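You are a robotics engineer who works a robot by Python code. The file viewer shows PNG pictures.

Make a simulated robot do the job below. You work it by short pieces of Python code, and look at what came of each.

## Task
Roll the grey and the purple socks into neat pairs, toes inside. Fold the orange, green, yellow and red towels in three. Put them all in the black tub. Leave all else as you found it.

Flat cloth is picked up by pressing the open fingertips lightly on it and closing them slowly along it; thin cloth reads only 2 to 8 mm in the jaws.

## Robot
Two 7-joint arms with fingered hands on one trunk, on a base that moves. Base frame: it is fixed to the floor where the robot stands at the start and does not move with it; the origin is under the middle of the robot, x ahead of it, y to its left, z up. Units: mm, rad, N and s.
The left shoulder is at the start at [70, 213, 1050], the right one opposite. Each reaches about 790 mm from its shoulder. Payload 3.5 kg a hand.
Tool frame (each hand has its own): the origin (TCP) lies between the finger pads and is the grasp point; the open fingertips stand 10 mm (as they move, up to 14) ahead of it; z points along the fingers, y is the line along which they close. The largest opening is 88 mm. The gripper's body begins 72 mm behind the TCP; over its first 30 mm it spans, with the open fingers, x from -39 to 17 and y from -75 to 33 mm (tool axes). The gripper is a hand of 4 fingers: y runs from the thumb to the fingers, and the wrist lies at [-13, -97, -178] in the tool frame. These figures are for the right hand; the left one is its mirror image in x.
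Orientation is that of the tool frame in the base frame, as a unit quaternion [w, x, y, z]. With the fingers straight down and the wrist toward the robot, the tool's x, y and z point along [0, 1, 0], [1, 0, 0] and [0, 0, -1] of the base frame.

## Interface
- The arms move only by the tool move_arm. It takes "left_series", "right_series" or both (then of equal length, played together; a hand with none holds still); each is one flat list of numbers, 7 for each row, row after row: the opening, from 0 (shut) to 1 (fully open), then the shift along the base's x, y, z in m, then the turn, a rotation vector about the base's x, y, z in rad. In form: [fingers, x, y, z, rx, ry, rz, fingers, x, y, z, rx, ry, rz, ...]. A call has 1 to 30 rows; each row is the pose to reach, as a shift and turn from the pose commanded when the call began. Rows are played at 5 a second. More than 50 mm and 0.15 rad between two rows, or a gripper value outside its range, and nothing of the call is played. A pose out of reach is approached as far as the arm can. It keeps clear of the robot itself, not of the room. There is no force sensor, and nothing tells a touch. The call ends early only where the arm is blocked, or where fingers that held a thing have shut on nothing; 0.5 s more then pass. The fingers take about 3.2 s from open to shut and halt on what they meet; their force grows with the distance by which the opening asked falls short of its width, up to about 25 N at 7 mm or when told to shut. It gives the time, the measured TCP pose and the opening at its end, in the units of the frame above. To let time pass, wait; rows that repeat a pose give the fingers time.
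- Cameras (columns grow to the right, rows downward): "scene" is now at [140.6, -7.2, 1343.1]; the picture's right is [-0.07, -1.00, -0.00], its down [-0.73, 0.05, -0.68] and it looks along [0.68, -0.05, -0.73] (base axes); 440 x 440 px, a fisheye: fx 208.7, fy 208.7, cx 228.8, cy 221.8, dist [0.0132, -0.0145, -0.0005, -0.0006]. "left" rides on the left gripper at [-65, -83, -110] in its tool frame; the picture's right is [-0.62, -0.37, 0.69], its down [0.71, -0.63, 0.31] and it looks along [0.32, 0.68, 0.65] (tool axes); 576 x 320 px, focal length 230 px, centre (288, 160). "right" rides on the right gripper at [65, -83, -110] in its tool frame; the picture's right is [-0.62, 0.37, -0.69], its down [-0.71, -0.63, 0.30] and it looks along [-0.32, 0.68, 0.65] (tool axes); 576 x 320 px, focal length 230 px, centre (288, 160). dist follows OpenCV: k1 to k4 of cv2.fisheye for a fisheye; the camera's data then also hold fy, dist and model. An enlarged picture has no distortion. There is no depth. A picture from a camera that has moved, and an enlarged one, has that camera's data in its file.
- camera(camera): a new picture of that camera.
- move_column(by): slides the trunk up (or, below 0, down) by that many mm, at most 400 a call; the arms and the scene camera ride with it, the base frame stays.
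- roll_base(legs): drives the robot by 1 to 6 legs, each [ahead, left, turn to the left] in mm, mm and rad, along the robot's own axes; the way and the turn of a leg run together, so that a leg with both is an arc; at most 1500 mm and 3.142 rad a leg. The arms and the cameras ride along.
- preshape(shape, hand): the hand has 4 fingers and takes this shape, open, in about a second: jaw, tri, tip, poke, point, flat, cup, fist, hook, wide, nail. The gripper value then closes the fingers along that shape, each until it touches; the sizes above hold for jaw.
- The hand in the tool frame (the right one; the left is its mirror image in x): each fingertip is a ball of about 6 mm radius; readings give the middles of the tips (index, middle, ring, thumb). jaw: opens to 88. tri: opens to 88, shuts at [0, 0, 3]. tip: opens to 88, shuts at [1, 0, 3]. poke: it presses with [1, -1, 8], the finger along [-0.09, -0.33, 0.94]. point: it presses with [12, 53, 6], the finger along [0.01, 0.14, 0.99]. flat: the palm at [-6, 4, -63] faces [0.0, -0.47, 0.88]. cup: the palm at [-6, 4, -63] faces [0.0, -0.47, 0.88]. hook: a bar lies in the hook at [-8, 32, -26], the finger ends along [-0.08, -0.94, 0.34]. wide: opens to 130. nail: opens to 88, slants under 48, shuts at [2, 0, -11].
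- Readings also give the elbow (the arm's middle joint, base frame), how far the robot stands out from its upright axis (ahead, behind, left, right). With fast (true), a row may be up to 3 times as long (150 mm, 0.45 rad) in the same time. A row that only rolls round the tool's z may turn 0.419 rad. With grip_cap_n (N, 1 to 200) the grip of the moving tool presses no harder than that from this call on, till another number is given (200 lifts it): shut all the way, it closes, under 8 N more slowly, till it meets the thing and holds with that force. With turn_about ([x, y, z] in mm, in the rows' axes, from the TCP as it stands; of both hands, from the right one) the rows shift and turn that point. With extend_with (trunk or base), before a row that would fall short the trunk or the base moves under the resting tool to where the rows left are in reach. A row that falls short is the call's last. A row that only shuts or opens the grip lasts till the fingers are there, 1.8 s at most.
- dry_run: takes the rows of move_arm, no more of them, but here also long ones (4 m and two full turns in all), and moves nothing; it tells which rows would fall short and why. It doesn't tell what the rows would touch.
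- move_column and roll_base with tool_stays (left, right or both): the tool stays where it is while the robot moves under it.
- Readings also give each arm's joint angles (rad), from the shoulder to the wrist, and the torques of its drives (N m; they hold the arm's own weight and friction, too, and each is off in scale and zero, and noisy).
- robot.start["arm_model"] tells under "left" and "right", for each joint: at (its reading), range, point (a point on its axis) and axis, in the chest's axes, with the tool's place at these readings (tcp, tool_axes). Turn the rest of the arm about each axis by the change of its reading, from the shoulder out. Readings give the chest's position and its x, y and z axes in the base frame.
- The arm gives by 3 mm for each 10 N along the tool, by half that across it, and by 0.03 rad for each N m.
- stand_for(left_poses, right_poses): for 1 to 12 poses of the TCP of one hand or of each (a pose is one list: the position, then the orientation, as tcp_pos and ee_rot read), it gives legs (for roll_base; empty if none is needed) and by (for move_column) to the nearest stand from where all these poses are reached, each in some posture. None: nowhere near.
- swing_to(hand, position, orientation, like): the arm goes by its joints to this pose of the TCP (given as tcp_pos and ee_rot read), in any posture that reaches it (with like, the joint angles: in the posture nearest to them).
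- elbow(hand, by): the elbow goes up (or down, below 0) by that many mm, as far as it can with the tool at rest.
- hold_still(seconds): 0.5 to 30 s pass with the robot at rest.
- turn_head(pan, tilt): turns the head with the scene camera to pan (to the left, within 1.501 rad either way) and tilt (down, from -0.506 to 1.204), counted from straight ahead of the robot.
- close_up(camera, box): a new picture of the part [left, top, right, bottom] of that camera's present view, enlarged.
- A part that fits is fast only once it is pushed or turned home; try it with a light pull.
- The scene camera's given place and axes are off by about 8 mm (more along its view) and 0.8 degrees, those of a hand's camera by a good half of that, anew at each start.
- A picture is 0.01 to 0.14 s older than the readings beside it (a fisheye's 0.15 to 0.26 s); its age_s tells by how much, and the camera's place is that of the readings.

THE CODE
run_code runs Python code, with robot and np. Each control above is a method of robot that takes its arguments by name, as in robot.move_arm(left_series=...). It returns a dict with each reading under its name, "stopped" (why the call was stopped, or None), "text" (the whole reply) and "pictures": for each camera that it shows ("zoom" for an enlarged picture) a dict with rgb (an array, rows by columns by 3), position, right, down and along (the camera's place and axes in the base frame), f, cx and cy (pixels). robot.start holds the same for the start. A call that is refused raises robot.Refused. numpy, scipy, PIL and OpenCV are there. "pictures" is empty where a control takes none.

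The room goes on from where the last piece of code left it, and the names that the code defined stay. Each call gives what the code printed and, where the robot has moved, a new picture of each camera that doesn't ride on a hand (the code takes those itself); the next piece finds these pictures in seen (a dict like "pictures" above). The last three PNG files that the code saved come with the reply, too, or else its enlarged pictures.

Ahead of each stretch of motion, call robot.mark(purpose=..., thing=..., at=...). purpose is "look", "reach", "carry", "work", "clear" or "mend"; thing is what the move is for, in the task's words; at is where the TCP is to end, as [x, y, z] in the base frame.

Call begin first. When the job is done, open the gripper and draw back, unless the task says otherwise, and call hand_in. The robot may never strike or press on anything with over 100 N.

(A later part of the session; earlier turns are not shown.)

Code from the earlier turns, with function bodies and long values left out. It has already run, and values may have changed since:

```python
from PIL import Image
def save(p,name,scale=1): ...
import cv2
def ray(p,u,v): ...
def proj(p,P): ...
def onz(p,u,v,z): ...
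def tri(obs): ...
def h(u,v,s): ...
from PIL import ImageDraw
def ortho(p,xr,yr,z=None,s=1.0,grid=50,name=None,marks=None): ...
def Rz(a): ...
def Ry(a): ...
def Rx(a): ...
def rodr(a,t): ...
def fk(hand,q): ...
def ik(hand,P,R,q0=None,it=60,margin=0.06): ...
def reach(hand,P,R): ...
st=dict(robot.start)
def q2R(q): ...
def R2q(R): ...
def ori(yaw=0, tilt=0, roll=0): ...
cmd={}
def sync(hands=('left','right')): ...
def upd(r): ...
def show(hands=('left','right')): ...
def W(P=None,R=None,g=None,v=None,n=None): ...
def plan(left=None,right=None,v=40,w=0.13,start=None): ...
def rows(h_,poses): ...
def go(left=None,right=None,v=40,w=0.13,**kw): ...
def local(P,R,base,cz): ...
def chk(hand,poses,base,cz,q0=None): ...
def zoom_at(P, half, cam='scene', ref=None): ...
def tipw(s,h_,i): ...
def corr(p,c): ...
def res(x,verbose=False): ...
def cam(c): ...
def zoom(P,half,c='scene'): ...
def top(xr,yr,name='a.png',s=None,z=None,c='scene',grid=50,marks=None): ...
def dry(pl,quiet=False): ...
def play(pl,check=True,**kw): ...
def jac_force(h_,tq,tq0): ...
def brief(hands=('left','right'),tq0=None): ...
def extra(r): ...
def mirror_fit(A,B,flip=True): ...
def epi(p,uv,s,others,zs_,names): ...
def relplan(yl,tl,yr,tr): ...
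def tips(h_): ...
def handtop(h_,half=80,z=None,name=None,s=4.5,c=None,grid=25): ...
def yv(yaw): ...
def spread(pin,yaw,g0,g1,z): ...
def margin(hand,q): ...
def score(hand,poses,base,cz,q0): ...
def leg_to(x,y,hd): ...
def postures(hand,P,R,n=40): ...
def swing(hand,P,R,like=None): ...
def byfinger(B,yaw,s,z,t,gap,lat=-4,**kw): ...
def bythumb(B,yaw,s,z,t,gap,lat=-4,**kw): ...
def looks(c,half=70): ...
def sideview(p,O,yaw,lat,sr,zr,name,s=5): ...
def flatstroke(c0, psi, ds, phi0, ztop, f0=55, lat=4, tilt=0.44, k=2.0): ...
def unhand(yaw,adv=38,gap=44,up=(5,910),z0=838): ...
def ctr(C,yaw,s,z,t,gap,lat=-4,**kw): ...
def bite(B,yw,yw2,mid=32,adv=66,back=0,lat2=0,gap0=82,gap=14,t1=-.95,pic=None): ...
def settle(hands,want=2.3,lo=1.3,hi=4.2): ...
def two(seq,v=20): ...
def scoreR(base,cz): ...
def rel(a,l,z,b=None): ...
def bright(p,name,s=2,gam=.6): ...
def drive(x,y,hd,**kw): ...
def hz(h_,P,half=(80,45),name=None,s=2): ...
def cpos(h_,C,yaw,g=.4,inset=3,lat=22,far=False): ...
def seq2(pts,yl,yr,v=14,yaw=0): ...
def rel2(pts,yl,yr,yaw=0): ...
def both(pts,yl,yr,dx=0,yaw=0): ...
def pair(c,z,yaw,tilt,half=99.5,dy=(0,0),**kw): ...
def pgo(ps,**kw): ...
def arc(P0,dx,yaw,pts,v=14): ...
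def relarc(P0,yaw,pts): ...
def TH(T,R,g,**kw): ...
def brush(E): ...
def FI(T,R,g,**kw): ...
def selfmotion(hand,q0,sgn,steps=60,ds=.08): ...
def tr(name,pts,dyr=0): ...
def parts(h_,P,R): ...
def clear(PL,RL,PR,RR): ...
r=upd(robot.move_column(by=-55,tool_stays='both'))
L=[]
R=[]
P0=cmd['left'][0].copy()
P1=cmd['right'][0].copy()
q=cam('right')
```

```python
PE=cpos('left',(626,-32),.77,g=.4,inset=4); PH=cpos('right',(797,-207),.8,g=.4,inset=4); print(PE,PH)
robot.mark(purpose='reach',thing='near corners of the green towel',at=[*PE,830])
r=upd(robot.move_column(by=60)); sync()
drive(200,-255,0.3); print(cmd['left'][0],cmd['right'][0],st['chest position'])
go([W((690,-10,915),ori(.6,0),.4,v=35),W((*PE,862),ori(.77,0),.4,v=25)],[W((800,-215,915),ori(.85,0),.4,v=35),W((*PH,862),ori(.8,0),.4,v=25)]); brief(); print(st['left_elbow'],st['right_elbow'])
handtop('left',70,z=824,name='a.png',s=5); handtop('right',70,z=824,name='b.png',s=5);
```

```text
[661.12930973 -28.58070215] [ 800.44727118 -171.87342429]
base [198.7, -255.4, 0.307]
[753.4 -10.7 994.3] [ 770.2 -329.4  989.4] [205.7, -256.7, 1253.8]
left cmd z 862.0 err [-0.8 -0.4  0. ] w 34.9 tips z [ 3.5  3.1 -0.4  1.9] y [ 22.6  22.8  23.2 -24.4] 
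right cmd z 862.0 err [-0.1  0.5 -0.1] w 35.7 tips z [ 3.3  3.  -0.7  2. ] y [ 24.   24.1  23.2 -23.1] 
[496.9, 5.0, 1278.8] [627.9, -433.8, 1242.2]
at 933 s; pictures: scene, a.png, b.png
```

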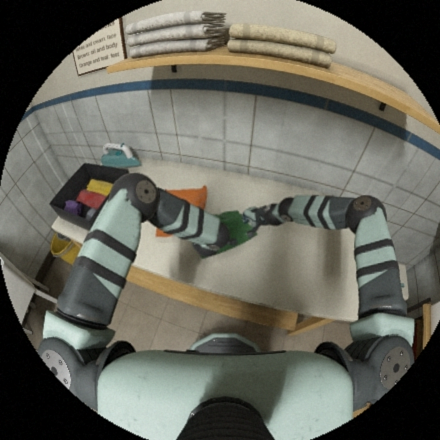

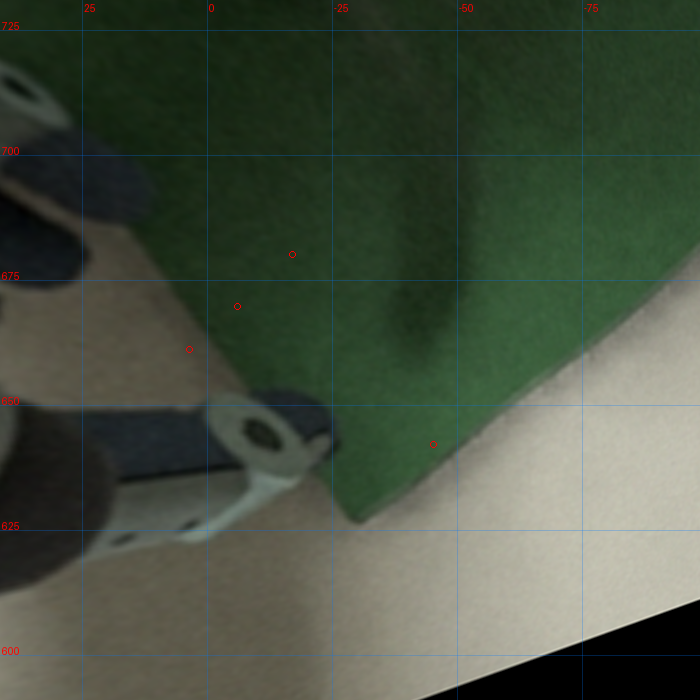

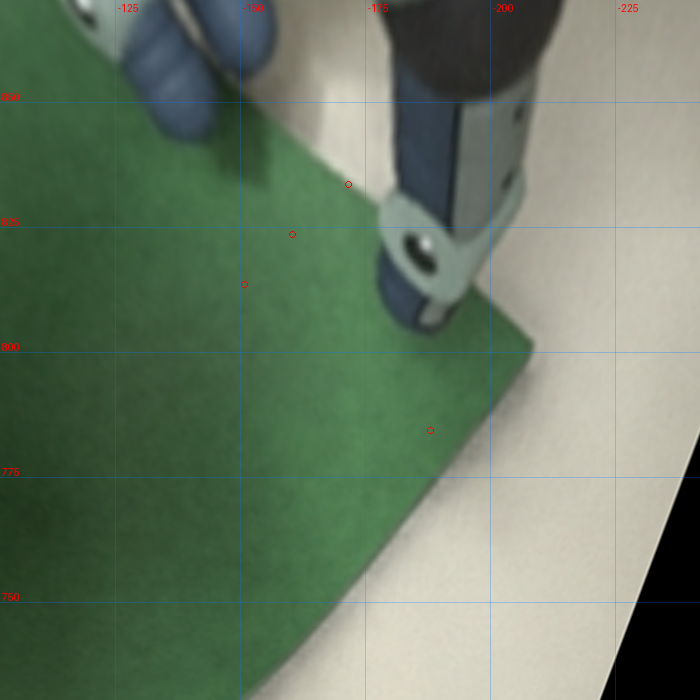

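```python
PE=cpos('left',(626,-30),.68,g=.4,inset=4); PH=cpos('right',(801,-209),.88,g=.4,inset=4); print(PE,PH,np.linalg.norm(PE-PH))
go([W((*PE,842),ori(.68,0)),W((*PE,829),v=7)],[W((*PH,842),ori(.88,0)),W((*PH,829),v=7)]); brief(); settle(['left','right'],want=3,lo=2,hi=5)
go([W(g=0,n=8)],[W(g=0,n=8)],grip_cap_n=12); brief()
hz('left',cmd['left'][0],(80,45),'a.png',1.3); hz('right',cmd['right'][0],(80,45),'b.png',1.3);
```

```text
[661.29445357 -29.75191235] [ 801.62911624 -173.71028177] 201.04186050466987
left cmd z 829.0 err [0.1 0.6 4. ] w 36.0 tips z [ 3.5  3.1 -0.4  1.9] y [ 22.6  22.8  23.2 -24.4] 
right cmd z 829.0 err [-0.5  1.4  3.1] w 35.7 tips z [ 3.3  3.  -0.7  2. ] y [ 24.   24.1  23.2 -23.1] 
left cmd z 829.0 err [1.2 1.7 3.6] w 9.8 tips z [ 2.5  2.2 -0.3  0. ] y [10.5  8.8  6.4 -3.8] 
right cmd z 829.0 err [0.3 2.1 3. ] w 9.9 tips z [ 3.1  2.9  0.  -0.4] y [10.4 11.1  5.7 -5.2]
at 936 s; pictures: scene, a.png, b.png
```

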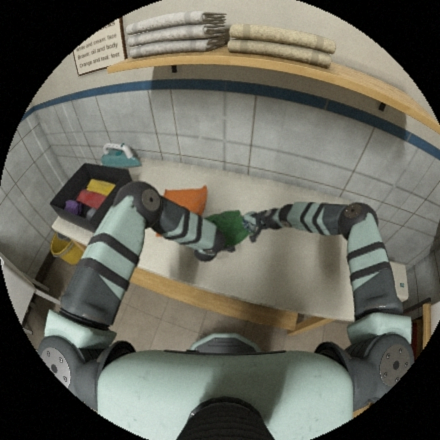

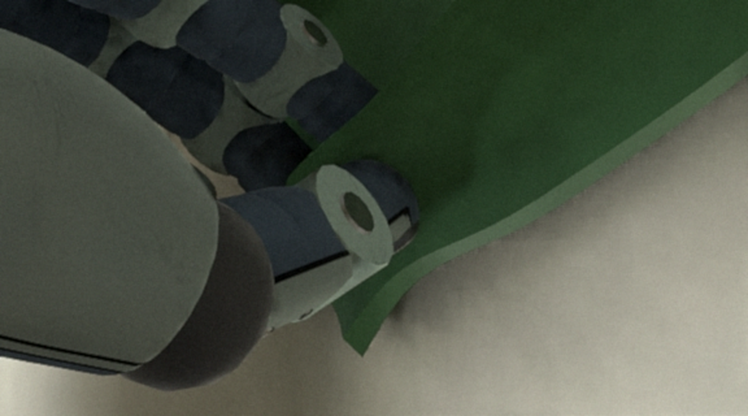

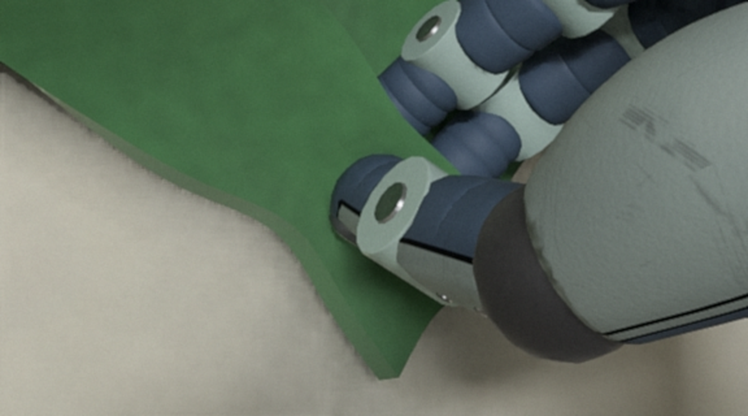

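```python
robot.mark(purpose='work',thing='hang out the green towel',at=[715,25,1015])
L=[W((664,-27,865),ori(.68,0),v=15),W((685,-5,945),ori(.6,.05),v=28),W((712,22,1012),ori(.45,.15),v=25)]
R=[W((800,-172,868),ori(.85,0),v=15),W((795,-166,965),ori(.7,.05),v=28),W((790,-152,1050),ori(.5,.15),v=25)]
go(L,R); brief()
c=zoom((770,-60,920),(190,190)); bright(c,'a.png',2,.8)
q=cam('left'); bright(q,'b.png',1.4,.8); q=cam('right'); bright(q,'c.png',1.4,.8)
```

```text
left cmd z 1012.0 err [-0.4  1.   0.4] w 5.8 tips z [4.4 3.5 0.2 0.3] y [ 9.3  7.9  3.7 -4.3] 
right cmd z 1050.0 err [-0.7  0.6  0. ] w 6.0 tips z [4.4 3.7 0.7 1.8] y [ 9.6 10.7  4.4 -5.2]
at 941 s; pictures: scene, a.png, b.png, c.png
```

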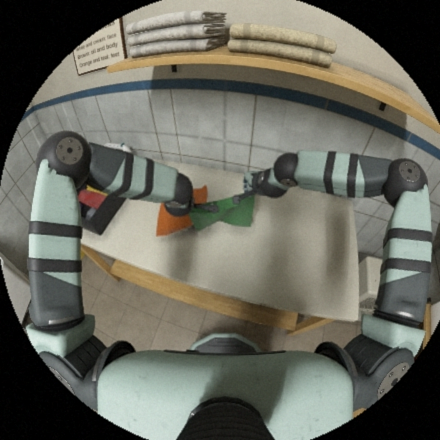

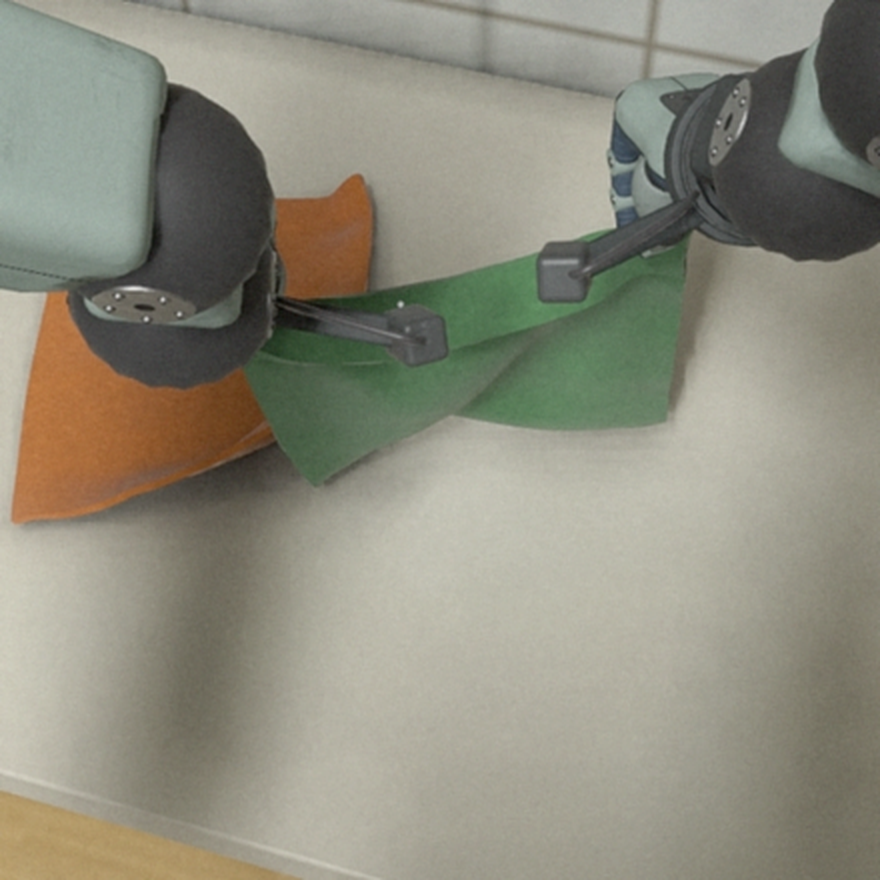

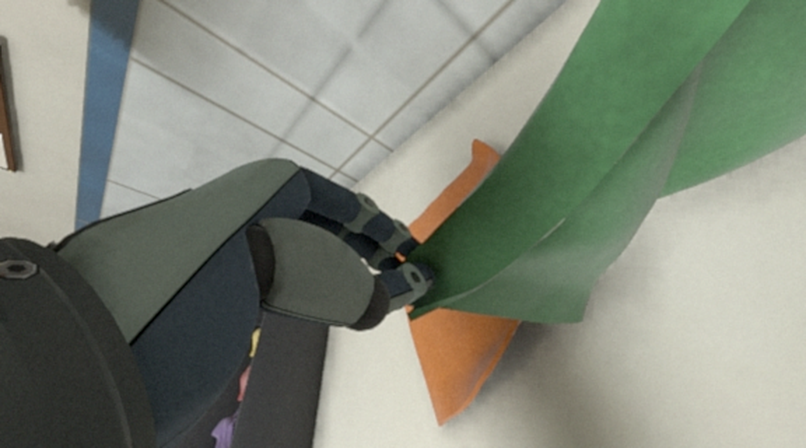

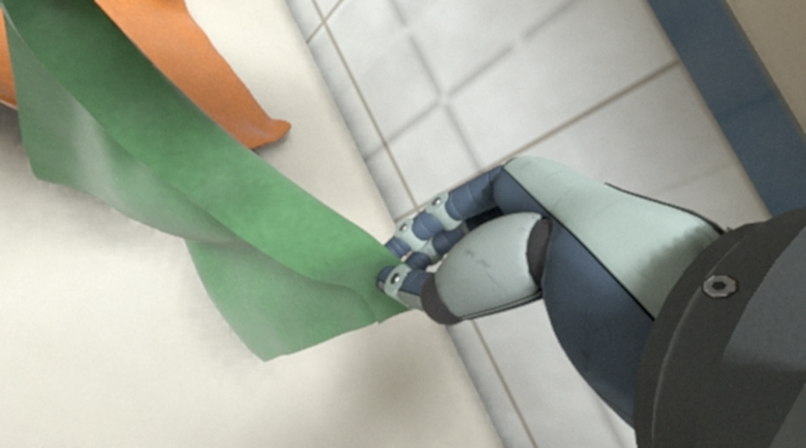

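```python
robot.mark(purpose='work',thing='lay the green towel flat',at=[575,-45,845])
L=[W((722,8,1010),ori(.4,.15),v=15),W((680,-8,980),ori(.35,.15),v=25),W((625,-28,920),ori(.3,.1),v=28),W((588,-42,865),ori(.3,.05),v=25),W((572,-48,843),ori(.3,0),v=16)]
R=[W((800,-175,1040),ori(.45,.15),v=15),W((745,-196,1000),ori(.35,.15),v=25),W((685,-219,925),ori(.3,.1),v=28),W((647,-233,865),ori(.3,.05),v=25),W((631,-239,843),ori(.3,0),v=16)]
go(L,R); brief(); print(st['left_elbow'],st['right_elbow'])
top((500,1020),(-300,300),'a.png',z=825,grid=25)
q=cam('left'); bright(q,'b.png',1.4,.8); q=cam('right'); bright(q,'c.png',1.4,.8)
```

```text
left cmd z 843.0 err [-0.2  0.6  0.5] w 5.5 tips z [4.4 3.5 0.2 0.1] y [ 9.3  7.9  3.7 -3.3] 
right cmd z 843.0 err [-1.  -0.2  0.6] w 5.7 tips z [2.6 3.7 0.7 0.3] y [ 8.3 10.7  4.4 -5.7] 
[490.9, 37.1, 1282.9] [627.0, -419.9, 1241.1]
at 945 s; pictures: scene, a.png, b.png, c.png
```

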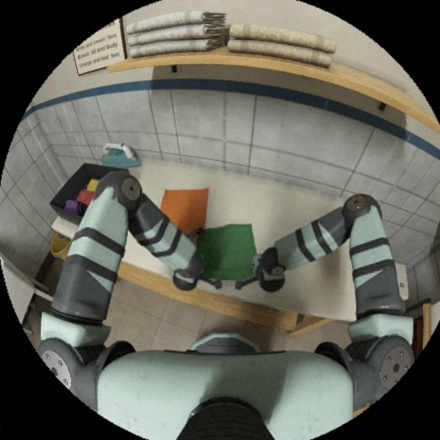

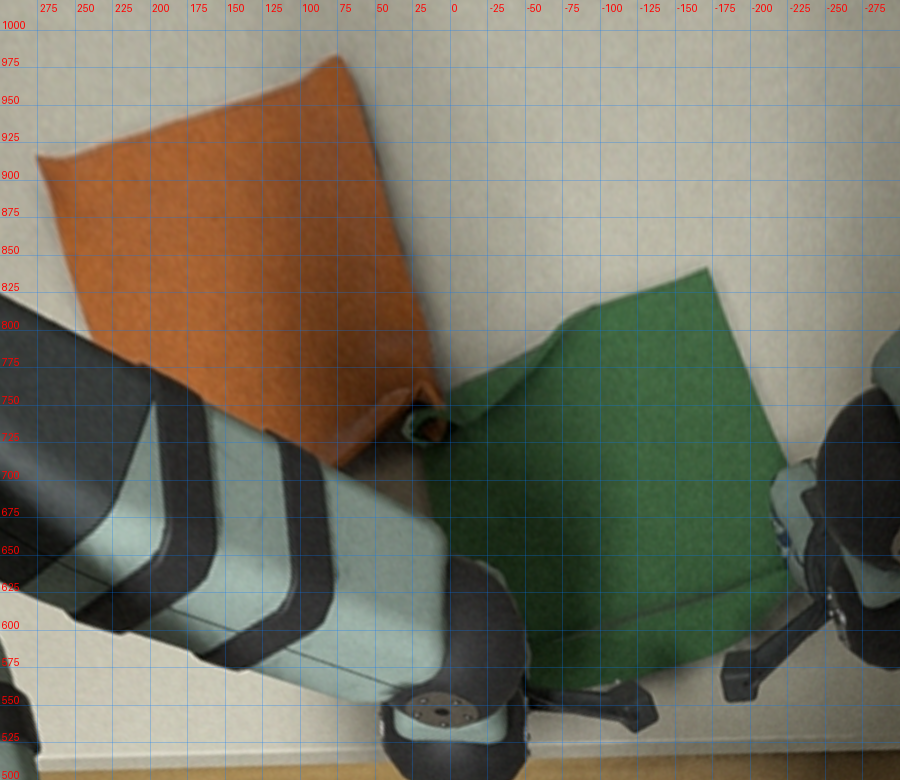

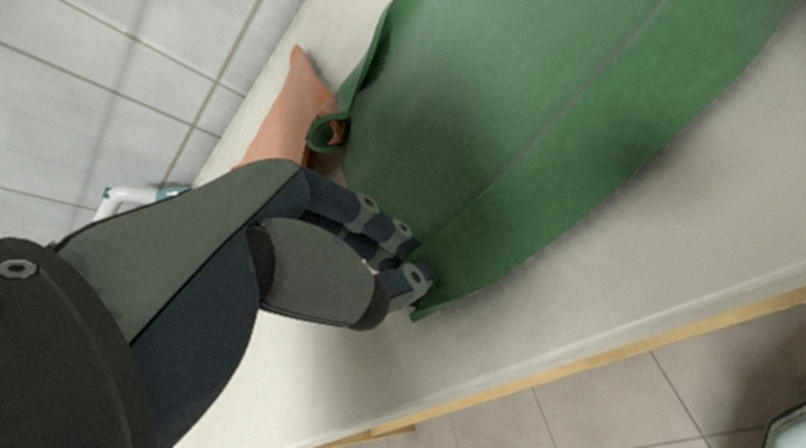

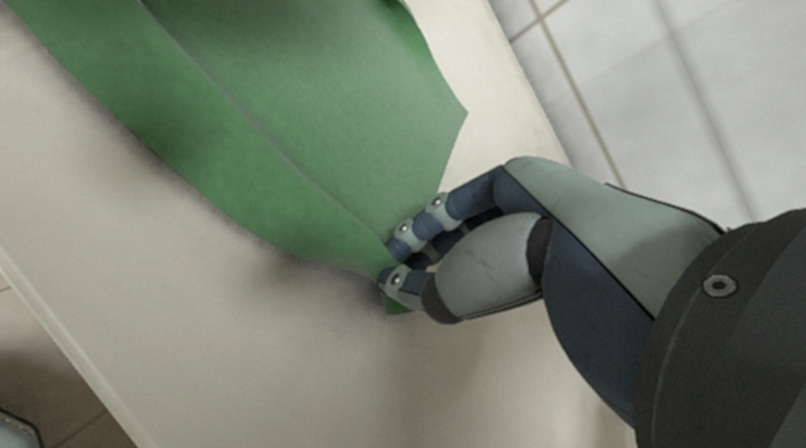

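```python
robot.mark(purpose='work',thing='fold the near third of the green towel',at=[634,-27,848])
A3=[(.1,866,-.1),(.46,877,-.4),(.8,866,-.65),(1,848,-.8)]
go(left=arc((572,-48),66,.33,A3),right=arc((631,-239),74,.33,A3)); brief(); print(st['left_elbow'],st['right_elbow'])
def rtop(c0,yaw,hu,hn,name,z=828,s=2.8,p=None):
    # top view in a turned frame: rows along u, columns along -n; grid labels are u and n
    u=yv(yaw); n=np.array([-u[1],u[0],0]); c0=np.array([c0[0],c0[1],z],float); u0,n0=c0@u,c0@n
    p=p or zoom(c0,(max(hu,hn)*1.1,)*2)
    us=np.arange(hu,-hu,-1/s); ns=np.arange(hn,-hn,-1/s); N,U=np.meshgrid(ns,us)
    P=c0+U[...,None]*u+N[...,None]*n; a_,b_=proj(p,P)
    im=cv2.remap(np.asarray(p['rgb']).astype(np.uint8),np.nan_to_num(a_,nan=-10).astype(np.float32),np.nan_to_num(b_,nan=-10).astype(np.float32),cv2.INTER_CUBIC)
    im=(255*(im/255.)**.75).astype(np.uint8); I=Image.fromarray(im); d=ImageDraw.Draw(I,'RGBA')
    for x in range(int(np.ceil((u0-hu)/25)*25),int(u0+hu),25):
        r_=(u0+hu-x)*s; d.line([(0,r_),(I.width,r_)],fill=(0,120,255,70)); d.text((2,r_-11),str(x),fill=(255,0,0,255))
    for y in range(int(np.ceil((n0-hn)/25)*25),int(n0+hn),25):
        c_=(n0+hn-y)*s; d.line([(c_,0),(c_,I.height)],fill=(0,120,255,70)); d.text((c_+2,2),str(y),fill=(255,0,0,255))
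    I.save(name)
def un(u_,n_,yaw): return (Rz(yaw)@np.array([u_,n_,0.]))[:2]
def toun(P,yaw): return (Rz(-yaw)@np.array([P[0],P[1],0.]))[:2].round(1)
rtop((700,-100),.33,130,165,'a.png'); print(toun(cmd['left'][0],.33),toun(cmd['right'][0],.33))
```

```text
left cmd z 848.0 err [0.4 0.7 0.4] w 4.3 tips z [3.1 3.4 0.  0.6] y [ 9.   5.9  3.5 -4.9] 
right cmd z 848.0 err [-1.4  0.3 -0.1] w 5.7 tips z [3.3 2.9 0.7 2.8] y [ 7.   9.2  4.4 -6.6] 
[492.9, 32.0, 1253.9] [612.0, -345.0, 1229.1]
[ 591.6 -230.8] [ 593.5 -430.6]
at 947 s; pictures: scene, a.png
```

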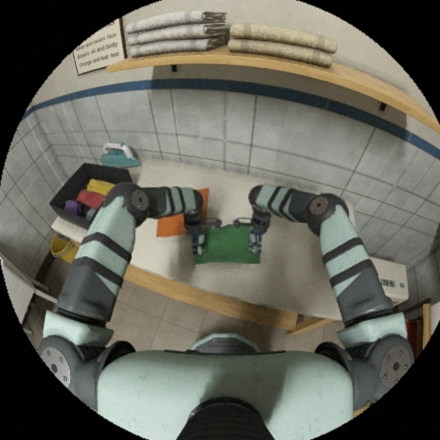

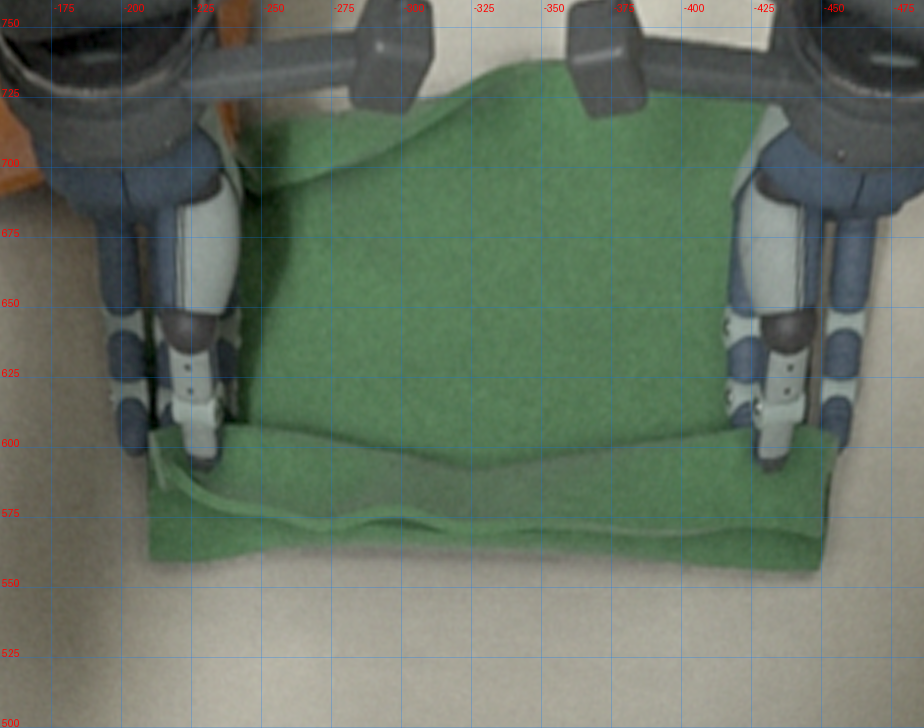

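```python
robot.mark(purpose='clear',thing='green towel hem',at=[690,-8,880])
B3=[(4,852,-.65,.3,5),(10,853,-.2,.4,4),(40,852,.05,.4,3),(68,856,.1,.4,3),(75,885,.05,.45,2)]
go(left=relarc(cmd['left'][0],.33,B3),right=relarc(cmd['right'][0],.33,B3)); brief()
rtop((700,-100),.33,130,165,'a.png')
ql=cam('left'); bright(ql,'b.png',1.4,.8); qr=cam('right'); bright(qr,'c.png',1.4,.8)
```

```text
left cmd z 885.0 err [0.4 0.6 0.7] w 38.5 tips z [ 3.   3.5 -0.8  2. ] y [ 24.6  26.   25.9 -25.9] 
right cmd z 885.0 err [-1.4 -0.4 -0.4] w 39.0 tips z [3.3 3.4 0.1 3.1] y [ 26.   25.   25.6 -25.9]
at 951 s; pictures: scene, a.png, b.png, c.png
```

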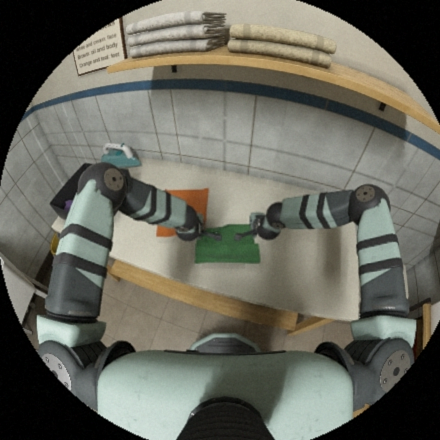

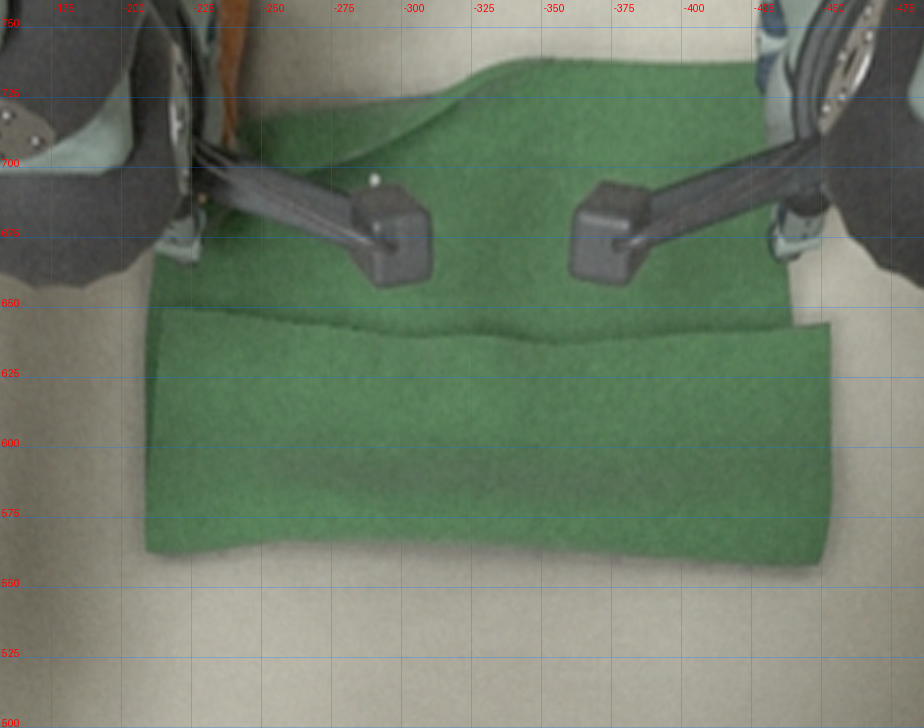

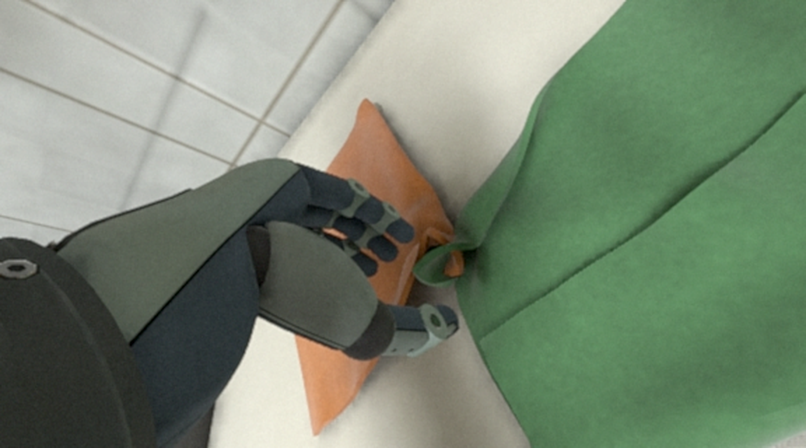

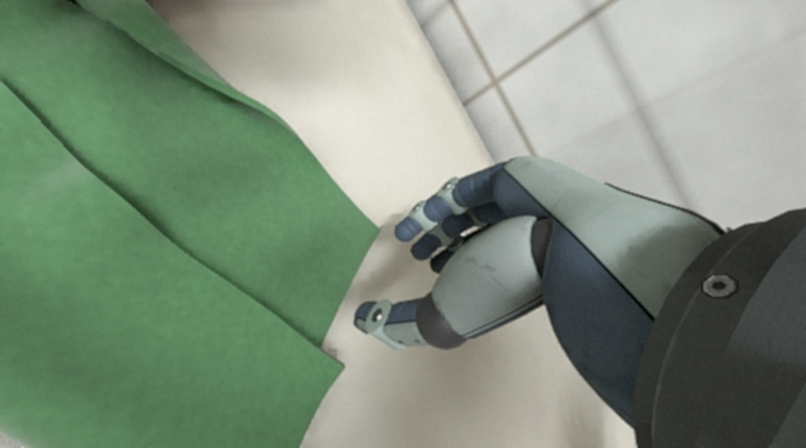

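```python
yg=.33
def U3(u_,n_,z,yaw=None): return np.r_[un(u_,n_,yg if yaw is None else yaw),z]
robot.mark(purpose='work',thing='brush the green edge flat',at=list(U3(770,-272,870)))
Rb=ori(yg-.1,.35)
L=[TH(U3(678,-272,858),Rb,.45,v=25),TH(U3(680,-272,832),Rb,.45,v=10),TH(U3(705,-272,832),Rb,.45,v=10),TH(U3(728,-272,838),Rb,.45,v=10),TH(U3(748,-272,836),Rb,.45,v=10),TH(U3(752,-268,870),ori(yg-.1,.2),.45,v=15)]
R=[W(U3(620,-450,890),ori(yg+.1,0),.45,v=30),W(U3(572,-432,865),ori(yg,0),.45,v=20)]
print(clear(L[1]['P'],L[1]['R'],R[1]['P'],R[1]['R']))
go(L,R); brief()
ql=cam('left'); bright(ql,'b.png',1.5,.8); handtop('right',70,z=826,name='c.png',s=5)
rtop((700,-100),.33,130,165,'a.png')
```

```text
(60, 2, 0)
left cmd z 878.1 err [ 0.4 -0.1  0.6] w 38.9 tips z [ 3.   3.5 -0.8  1.9] y [ 24.6  26.   25.9 -26.5] 
right cmd z 865.0 err [-0.6 -0.3  0.3] w 39.1 tips z [3.3 3.4 0.1 3.1] y [ 26.   25.   25.6 -25.9]
at 956 s; pictures: scene, b.png, c.png, a.png
```

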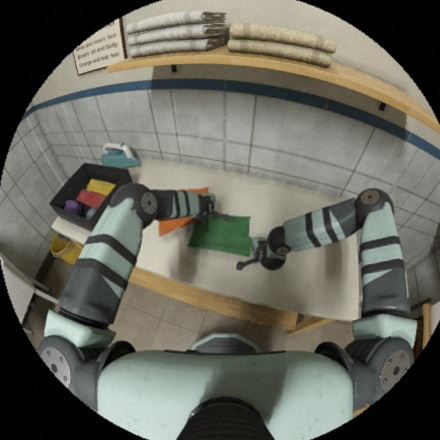

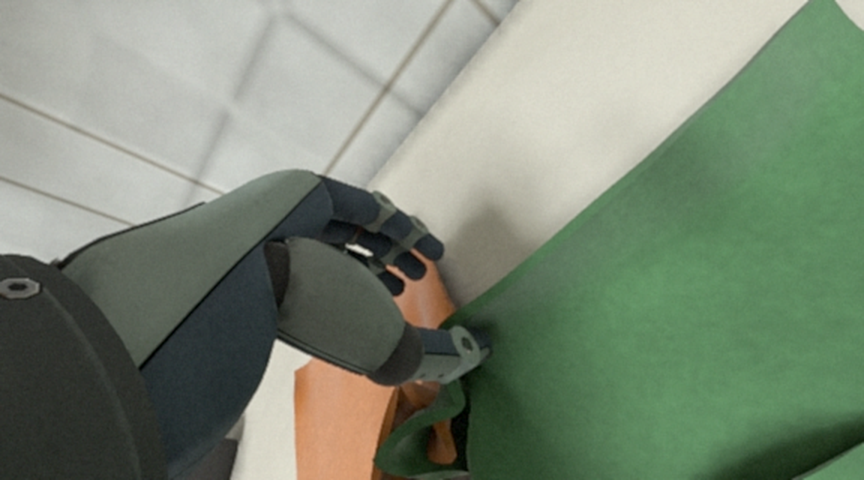

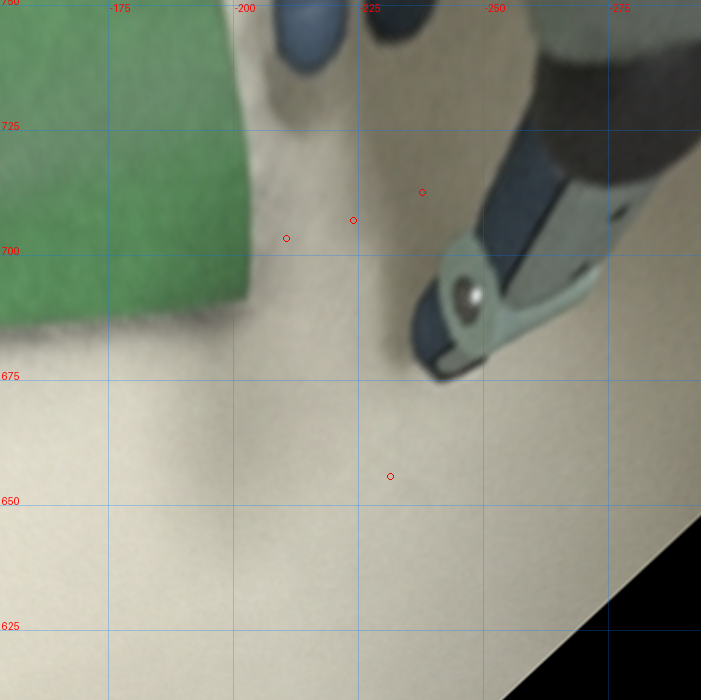

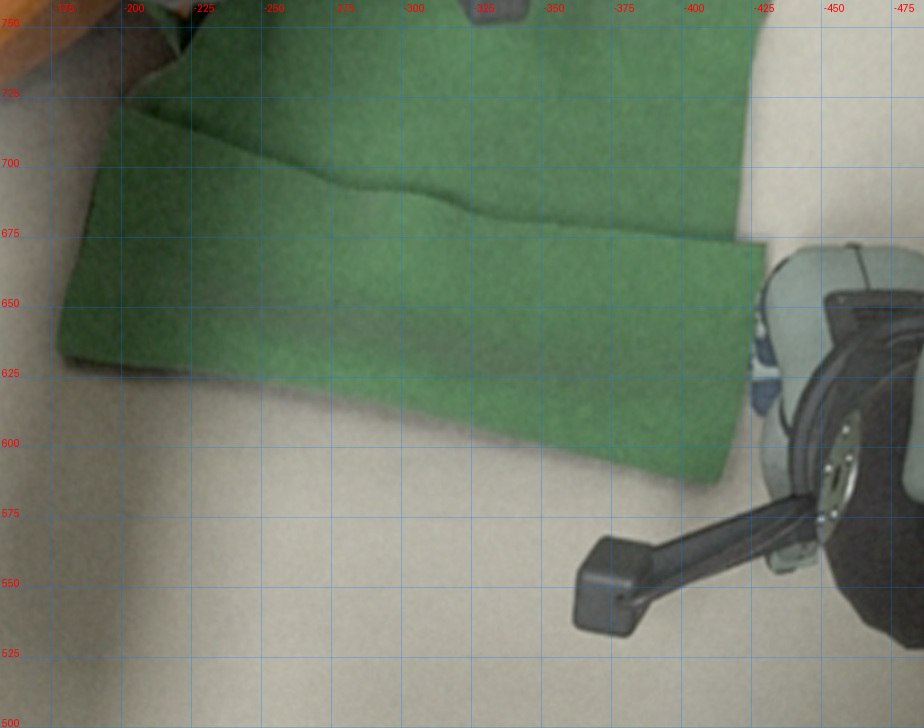

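```python
yg=.145
CL=np.array([654.6,36]); CR=np.array([690,-202.])
PL=cpos('left',CL,yg,g=.45,inset=-13); PR=cpos('right',CR,yg,g=.45,inset=-13); print(PL,PR)
robot.mark(purpose='reach',thing='near fold of the green towel',at=[*PL,830])
go([W((740,0,895),ori(yg,.1),.45,v=30),W((*PL,868),ori(yg,0),.45,v=25)],[W((690,-200,868),ori(yg+.1,0)),W((*PR,868),ori(yg,0),.45)])
top((600,1080),(-230,310),'a.png',z=826,grid=25)
ql=cam('left'); bright(ql,'b.png',1.5,.8); handtop('right',70,z=826,name='c.png',s=5);
```

```text
[670.44450905  16.08037317] [ 699.48684214 -178.38136697]
at 958 s; pictures: scene, a.png, b.png, c.png
```

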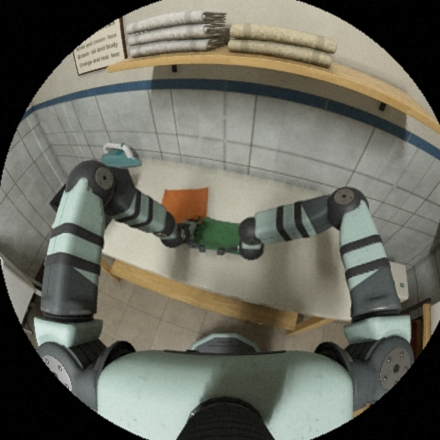

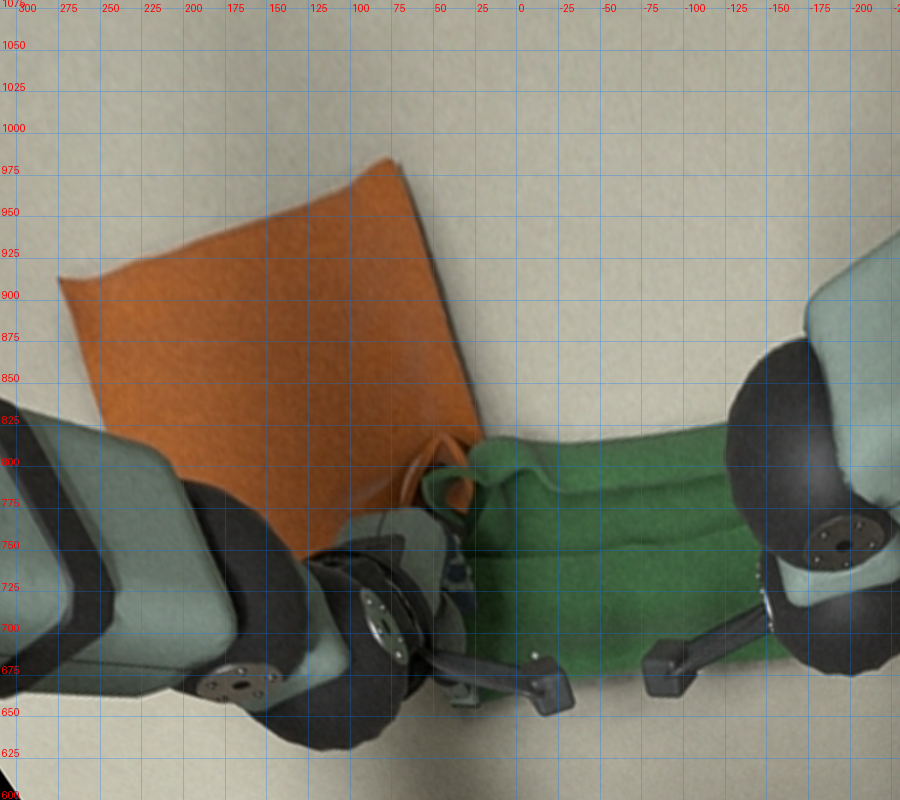

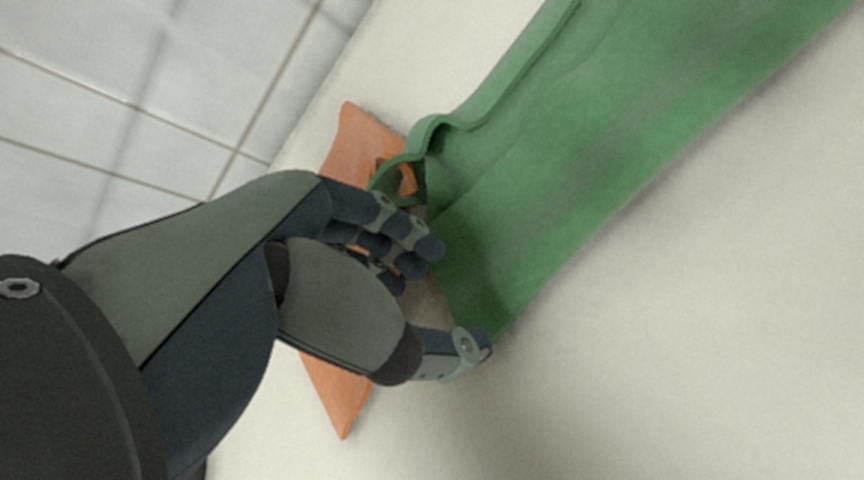

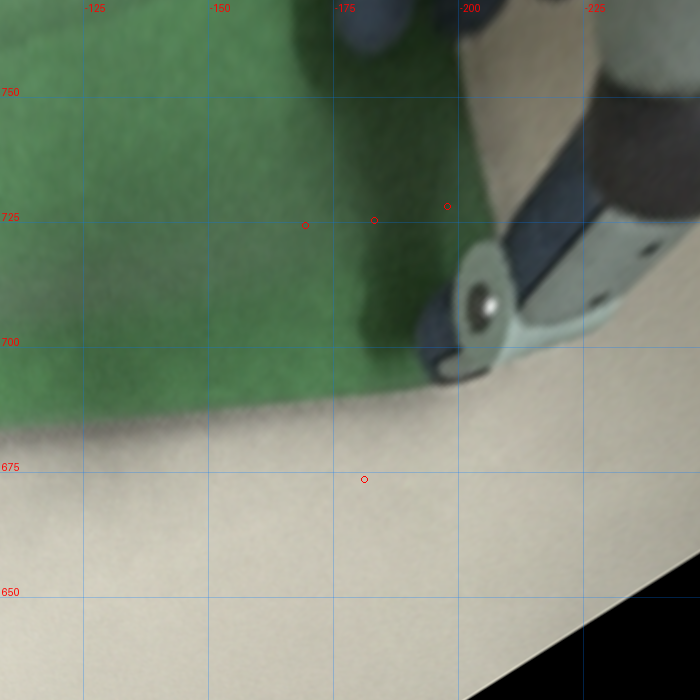

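```python
p=cam('left'); ortho(p,(620,760),(-60,80),z=826,s=5,grid=25,marks=tips('left'),name='a.png')
I=Image.open('a.png'); Image.fromarray((255*(np.asarray(I)/255.)**.7).astype(np.uint8)).save('a.png')
```

```text
at 958 s; pictures: a.png
```

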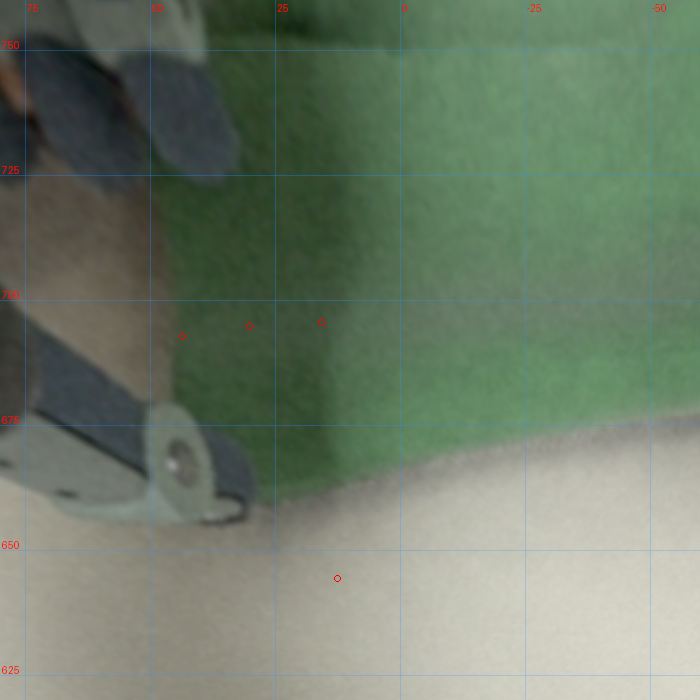

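```python
PL=np.array([678.,21]); PR=np.array([706.,-178])
go([W((*PL,845),ori(.2,.13),.45,v=15),W((*PL,829.5),v=8)],[W((*PR,845),ori(.1,.13),.45,v=15),W((*PR,829.5),v=8)]); brief()
go([W((*PL,829),ori(.2,.03),0,n=9)],[W((*PR,829),ori(.1,.03),0,n=9)],grip_cap_n=12); brief()
q=hz('left',cmd['left'][0],(100,56),'a.png',1.3); bright(q,'a.png',1.3,.75); q=hz('right',cmd['right'][0],(100,56),'b.png',1.3)
```

```text
left cmd z 829.5 err [-0.4  0.3  5.2] w 39.4 tips z [ 3.   3.5 -0.8  2.2] y [ 24.6  26.   25.9 -26.2] 
right cmd z 829.5 err [-0.6  1.1  3.5] w 39.6 tips z [3.3 2.7 0.1 2.1] y [ 26.   25.6  25.6 -26.4] 
left cmd z 829.0 err [3.4 1.  6. ] w 13.7 tips z [ 2.8  2.9 -0.4 -0.3] y [12.1 12.3  7.7 -6.1] 
right cmd z 829.0 err [1.6 1.2 4.2] w 17.2 tips z [3.3 2.9 0.9 0. ] y [14.5 14.8  9.7 -7. ]
at 962 s; pictures: scene, a.png, b.png
```

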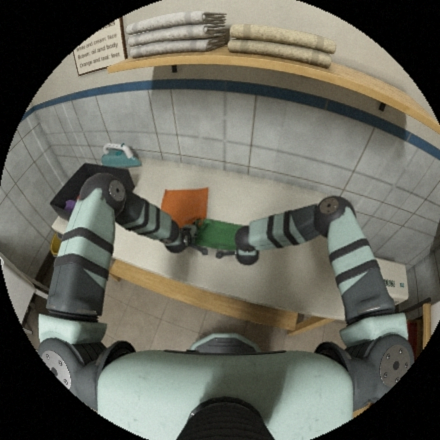

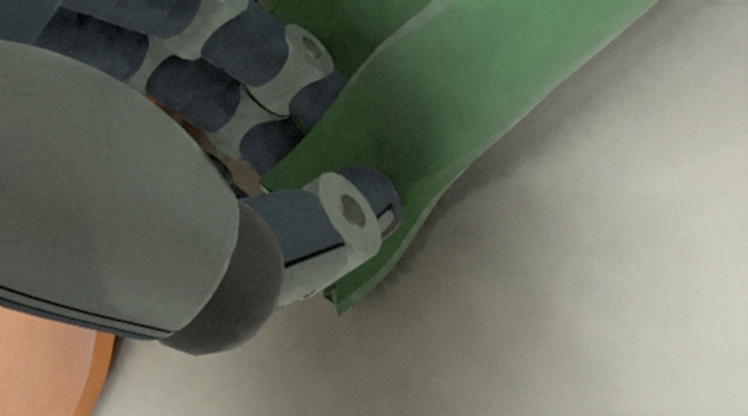

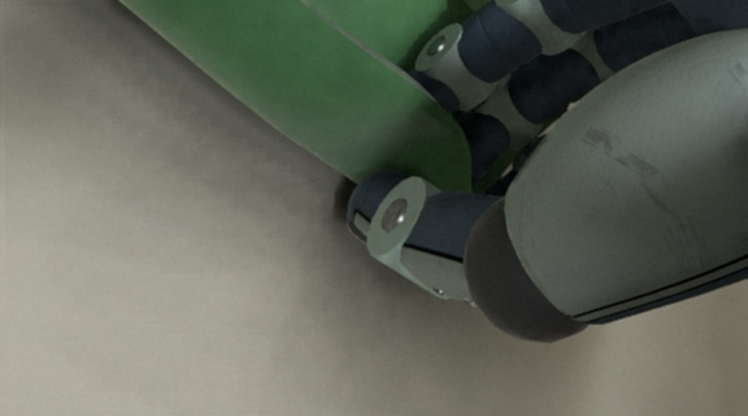

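```python
robot.mark(purpose='mend',thing='open the hem of the green towel',at=[760,22,975])
L=[W((682,21,865),ori(.18,.03),v=15),W((720,24,935),ori(.15,.05),v=28),W((765,25,972),ori(.15,.1),v=22)]
R=[W((712,-177,865),ori(.12,.03),v=15),W((752,-172,942),ori(.15,.05),v=28),W((800,-170,992),ori(.15,.1),v=22)]
go(L,R); brief()
c=zoom((790,-70,900),(160,160)); bright(c,'a.png',2,.8)
q=cam('left'); bright(q,'b.png',1.4,.8); q=cam('right'); bright(q,'c.png',1.4,.8)
```

```text
left cmd z 972.0 err [-0.3  0.5  0.6] w 7.3 tips z [2.4 3.1 0.  0.6] y [ 9.8  9.4  4.1 -4.3] 
right cmd z 992.0 err [0.6 0.4 0.6] w 8.8 tips z [4.  2.7 0.9 1.1] y [12.3 10.6  6.5 -6. ]
at 966 s; pictures: scene, a.png, b.png, c.png
```

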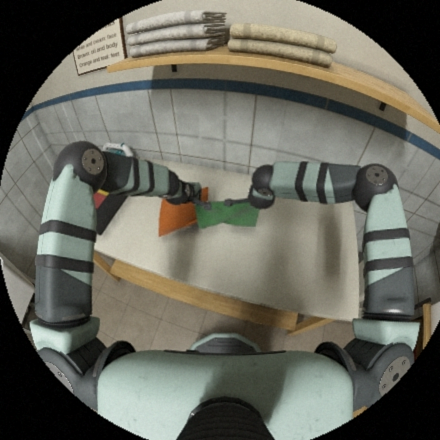

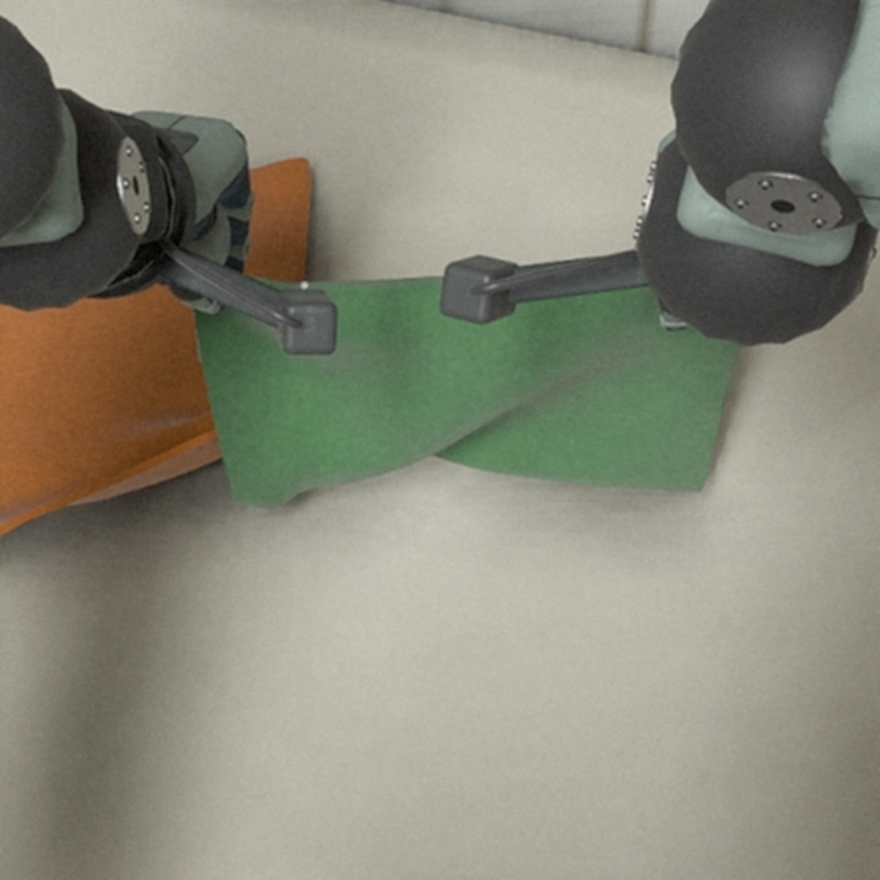

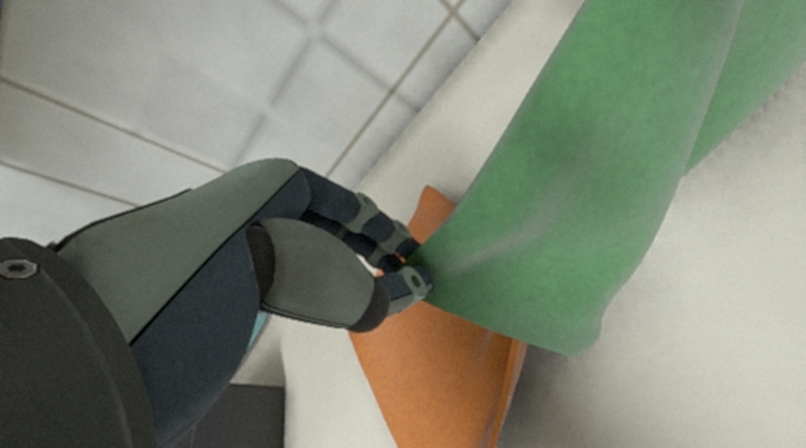

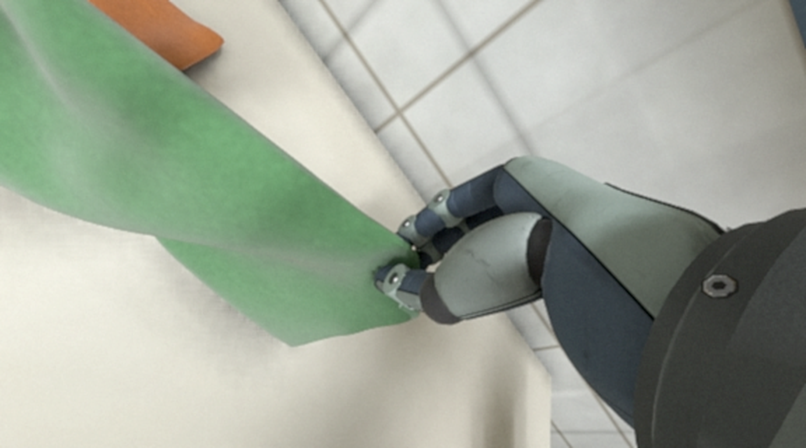

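```python
robot.mark(purpose='work',thing='lay the green towel down',at=[603,-38,852])
L=[W((715,8,950),ori(.2,.1),v=22),W((655,-16,900),ori(.28,.05),v=25),W((618,-32,865),ori(.3,0),v=20),W((603,-39,852),ori(.3,0),v=14)]
R=[W((762,-186,962),ori(.2,.1),v=22),W((712,-208,905),ori(.28,.05),v=25),W((677,-223,865),ori(.3,0),v=20),W((662,-230,852),ori(.3,0),v=14)]
go(L,R); brief()
yg=.33; rtop((720,-90),yg,130,165,'a.png'); print(toun(cmd['left'][0],yg),toun(cmd['right'][0],yg))
q=cam('left'); bright(q,'b.png',1.4,.8); q=cam('right'); bright(q,'c.png',1.4,.8)
```

```text
left cmd z 852.0 err [-0.3 -0.7  0.5] w 6.0 tips z [3.1 3.1 0.  1.4] y [ 8.6  9.4  4.1 -4.3] 
right cmd z 852.0 err [-0.3 -0.4 -0.3] w 8.7 tips z [3.4 2.7 0.9 0.2] y [12.  10.6  6.5 -6.5] 
[ 557.8 -232.3] [ 551.8 -432.1]
at 969 s; pictures: scene, a.png, b.png, c.png
```

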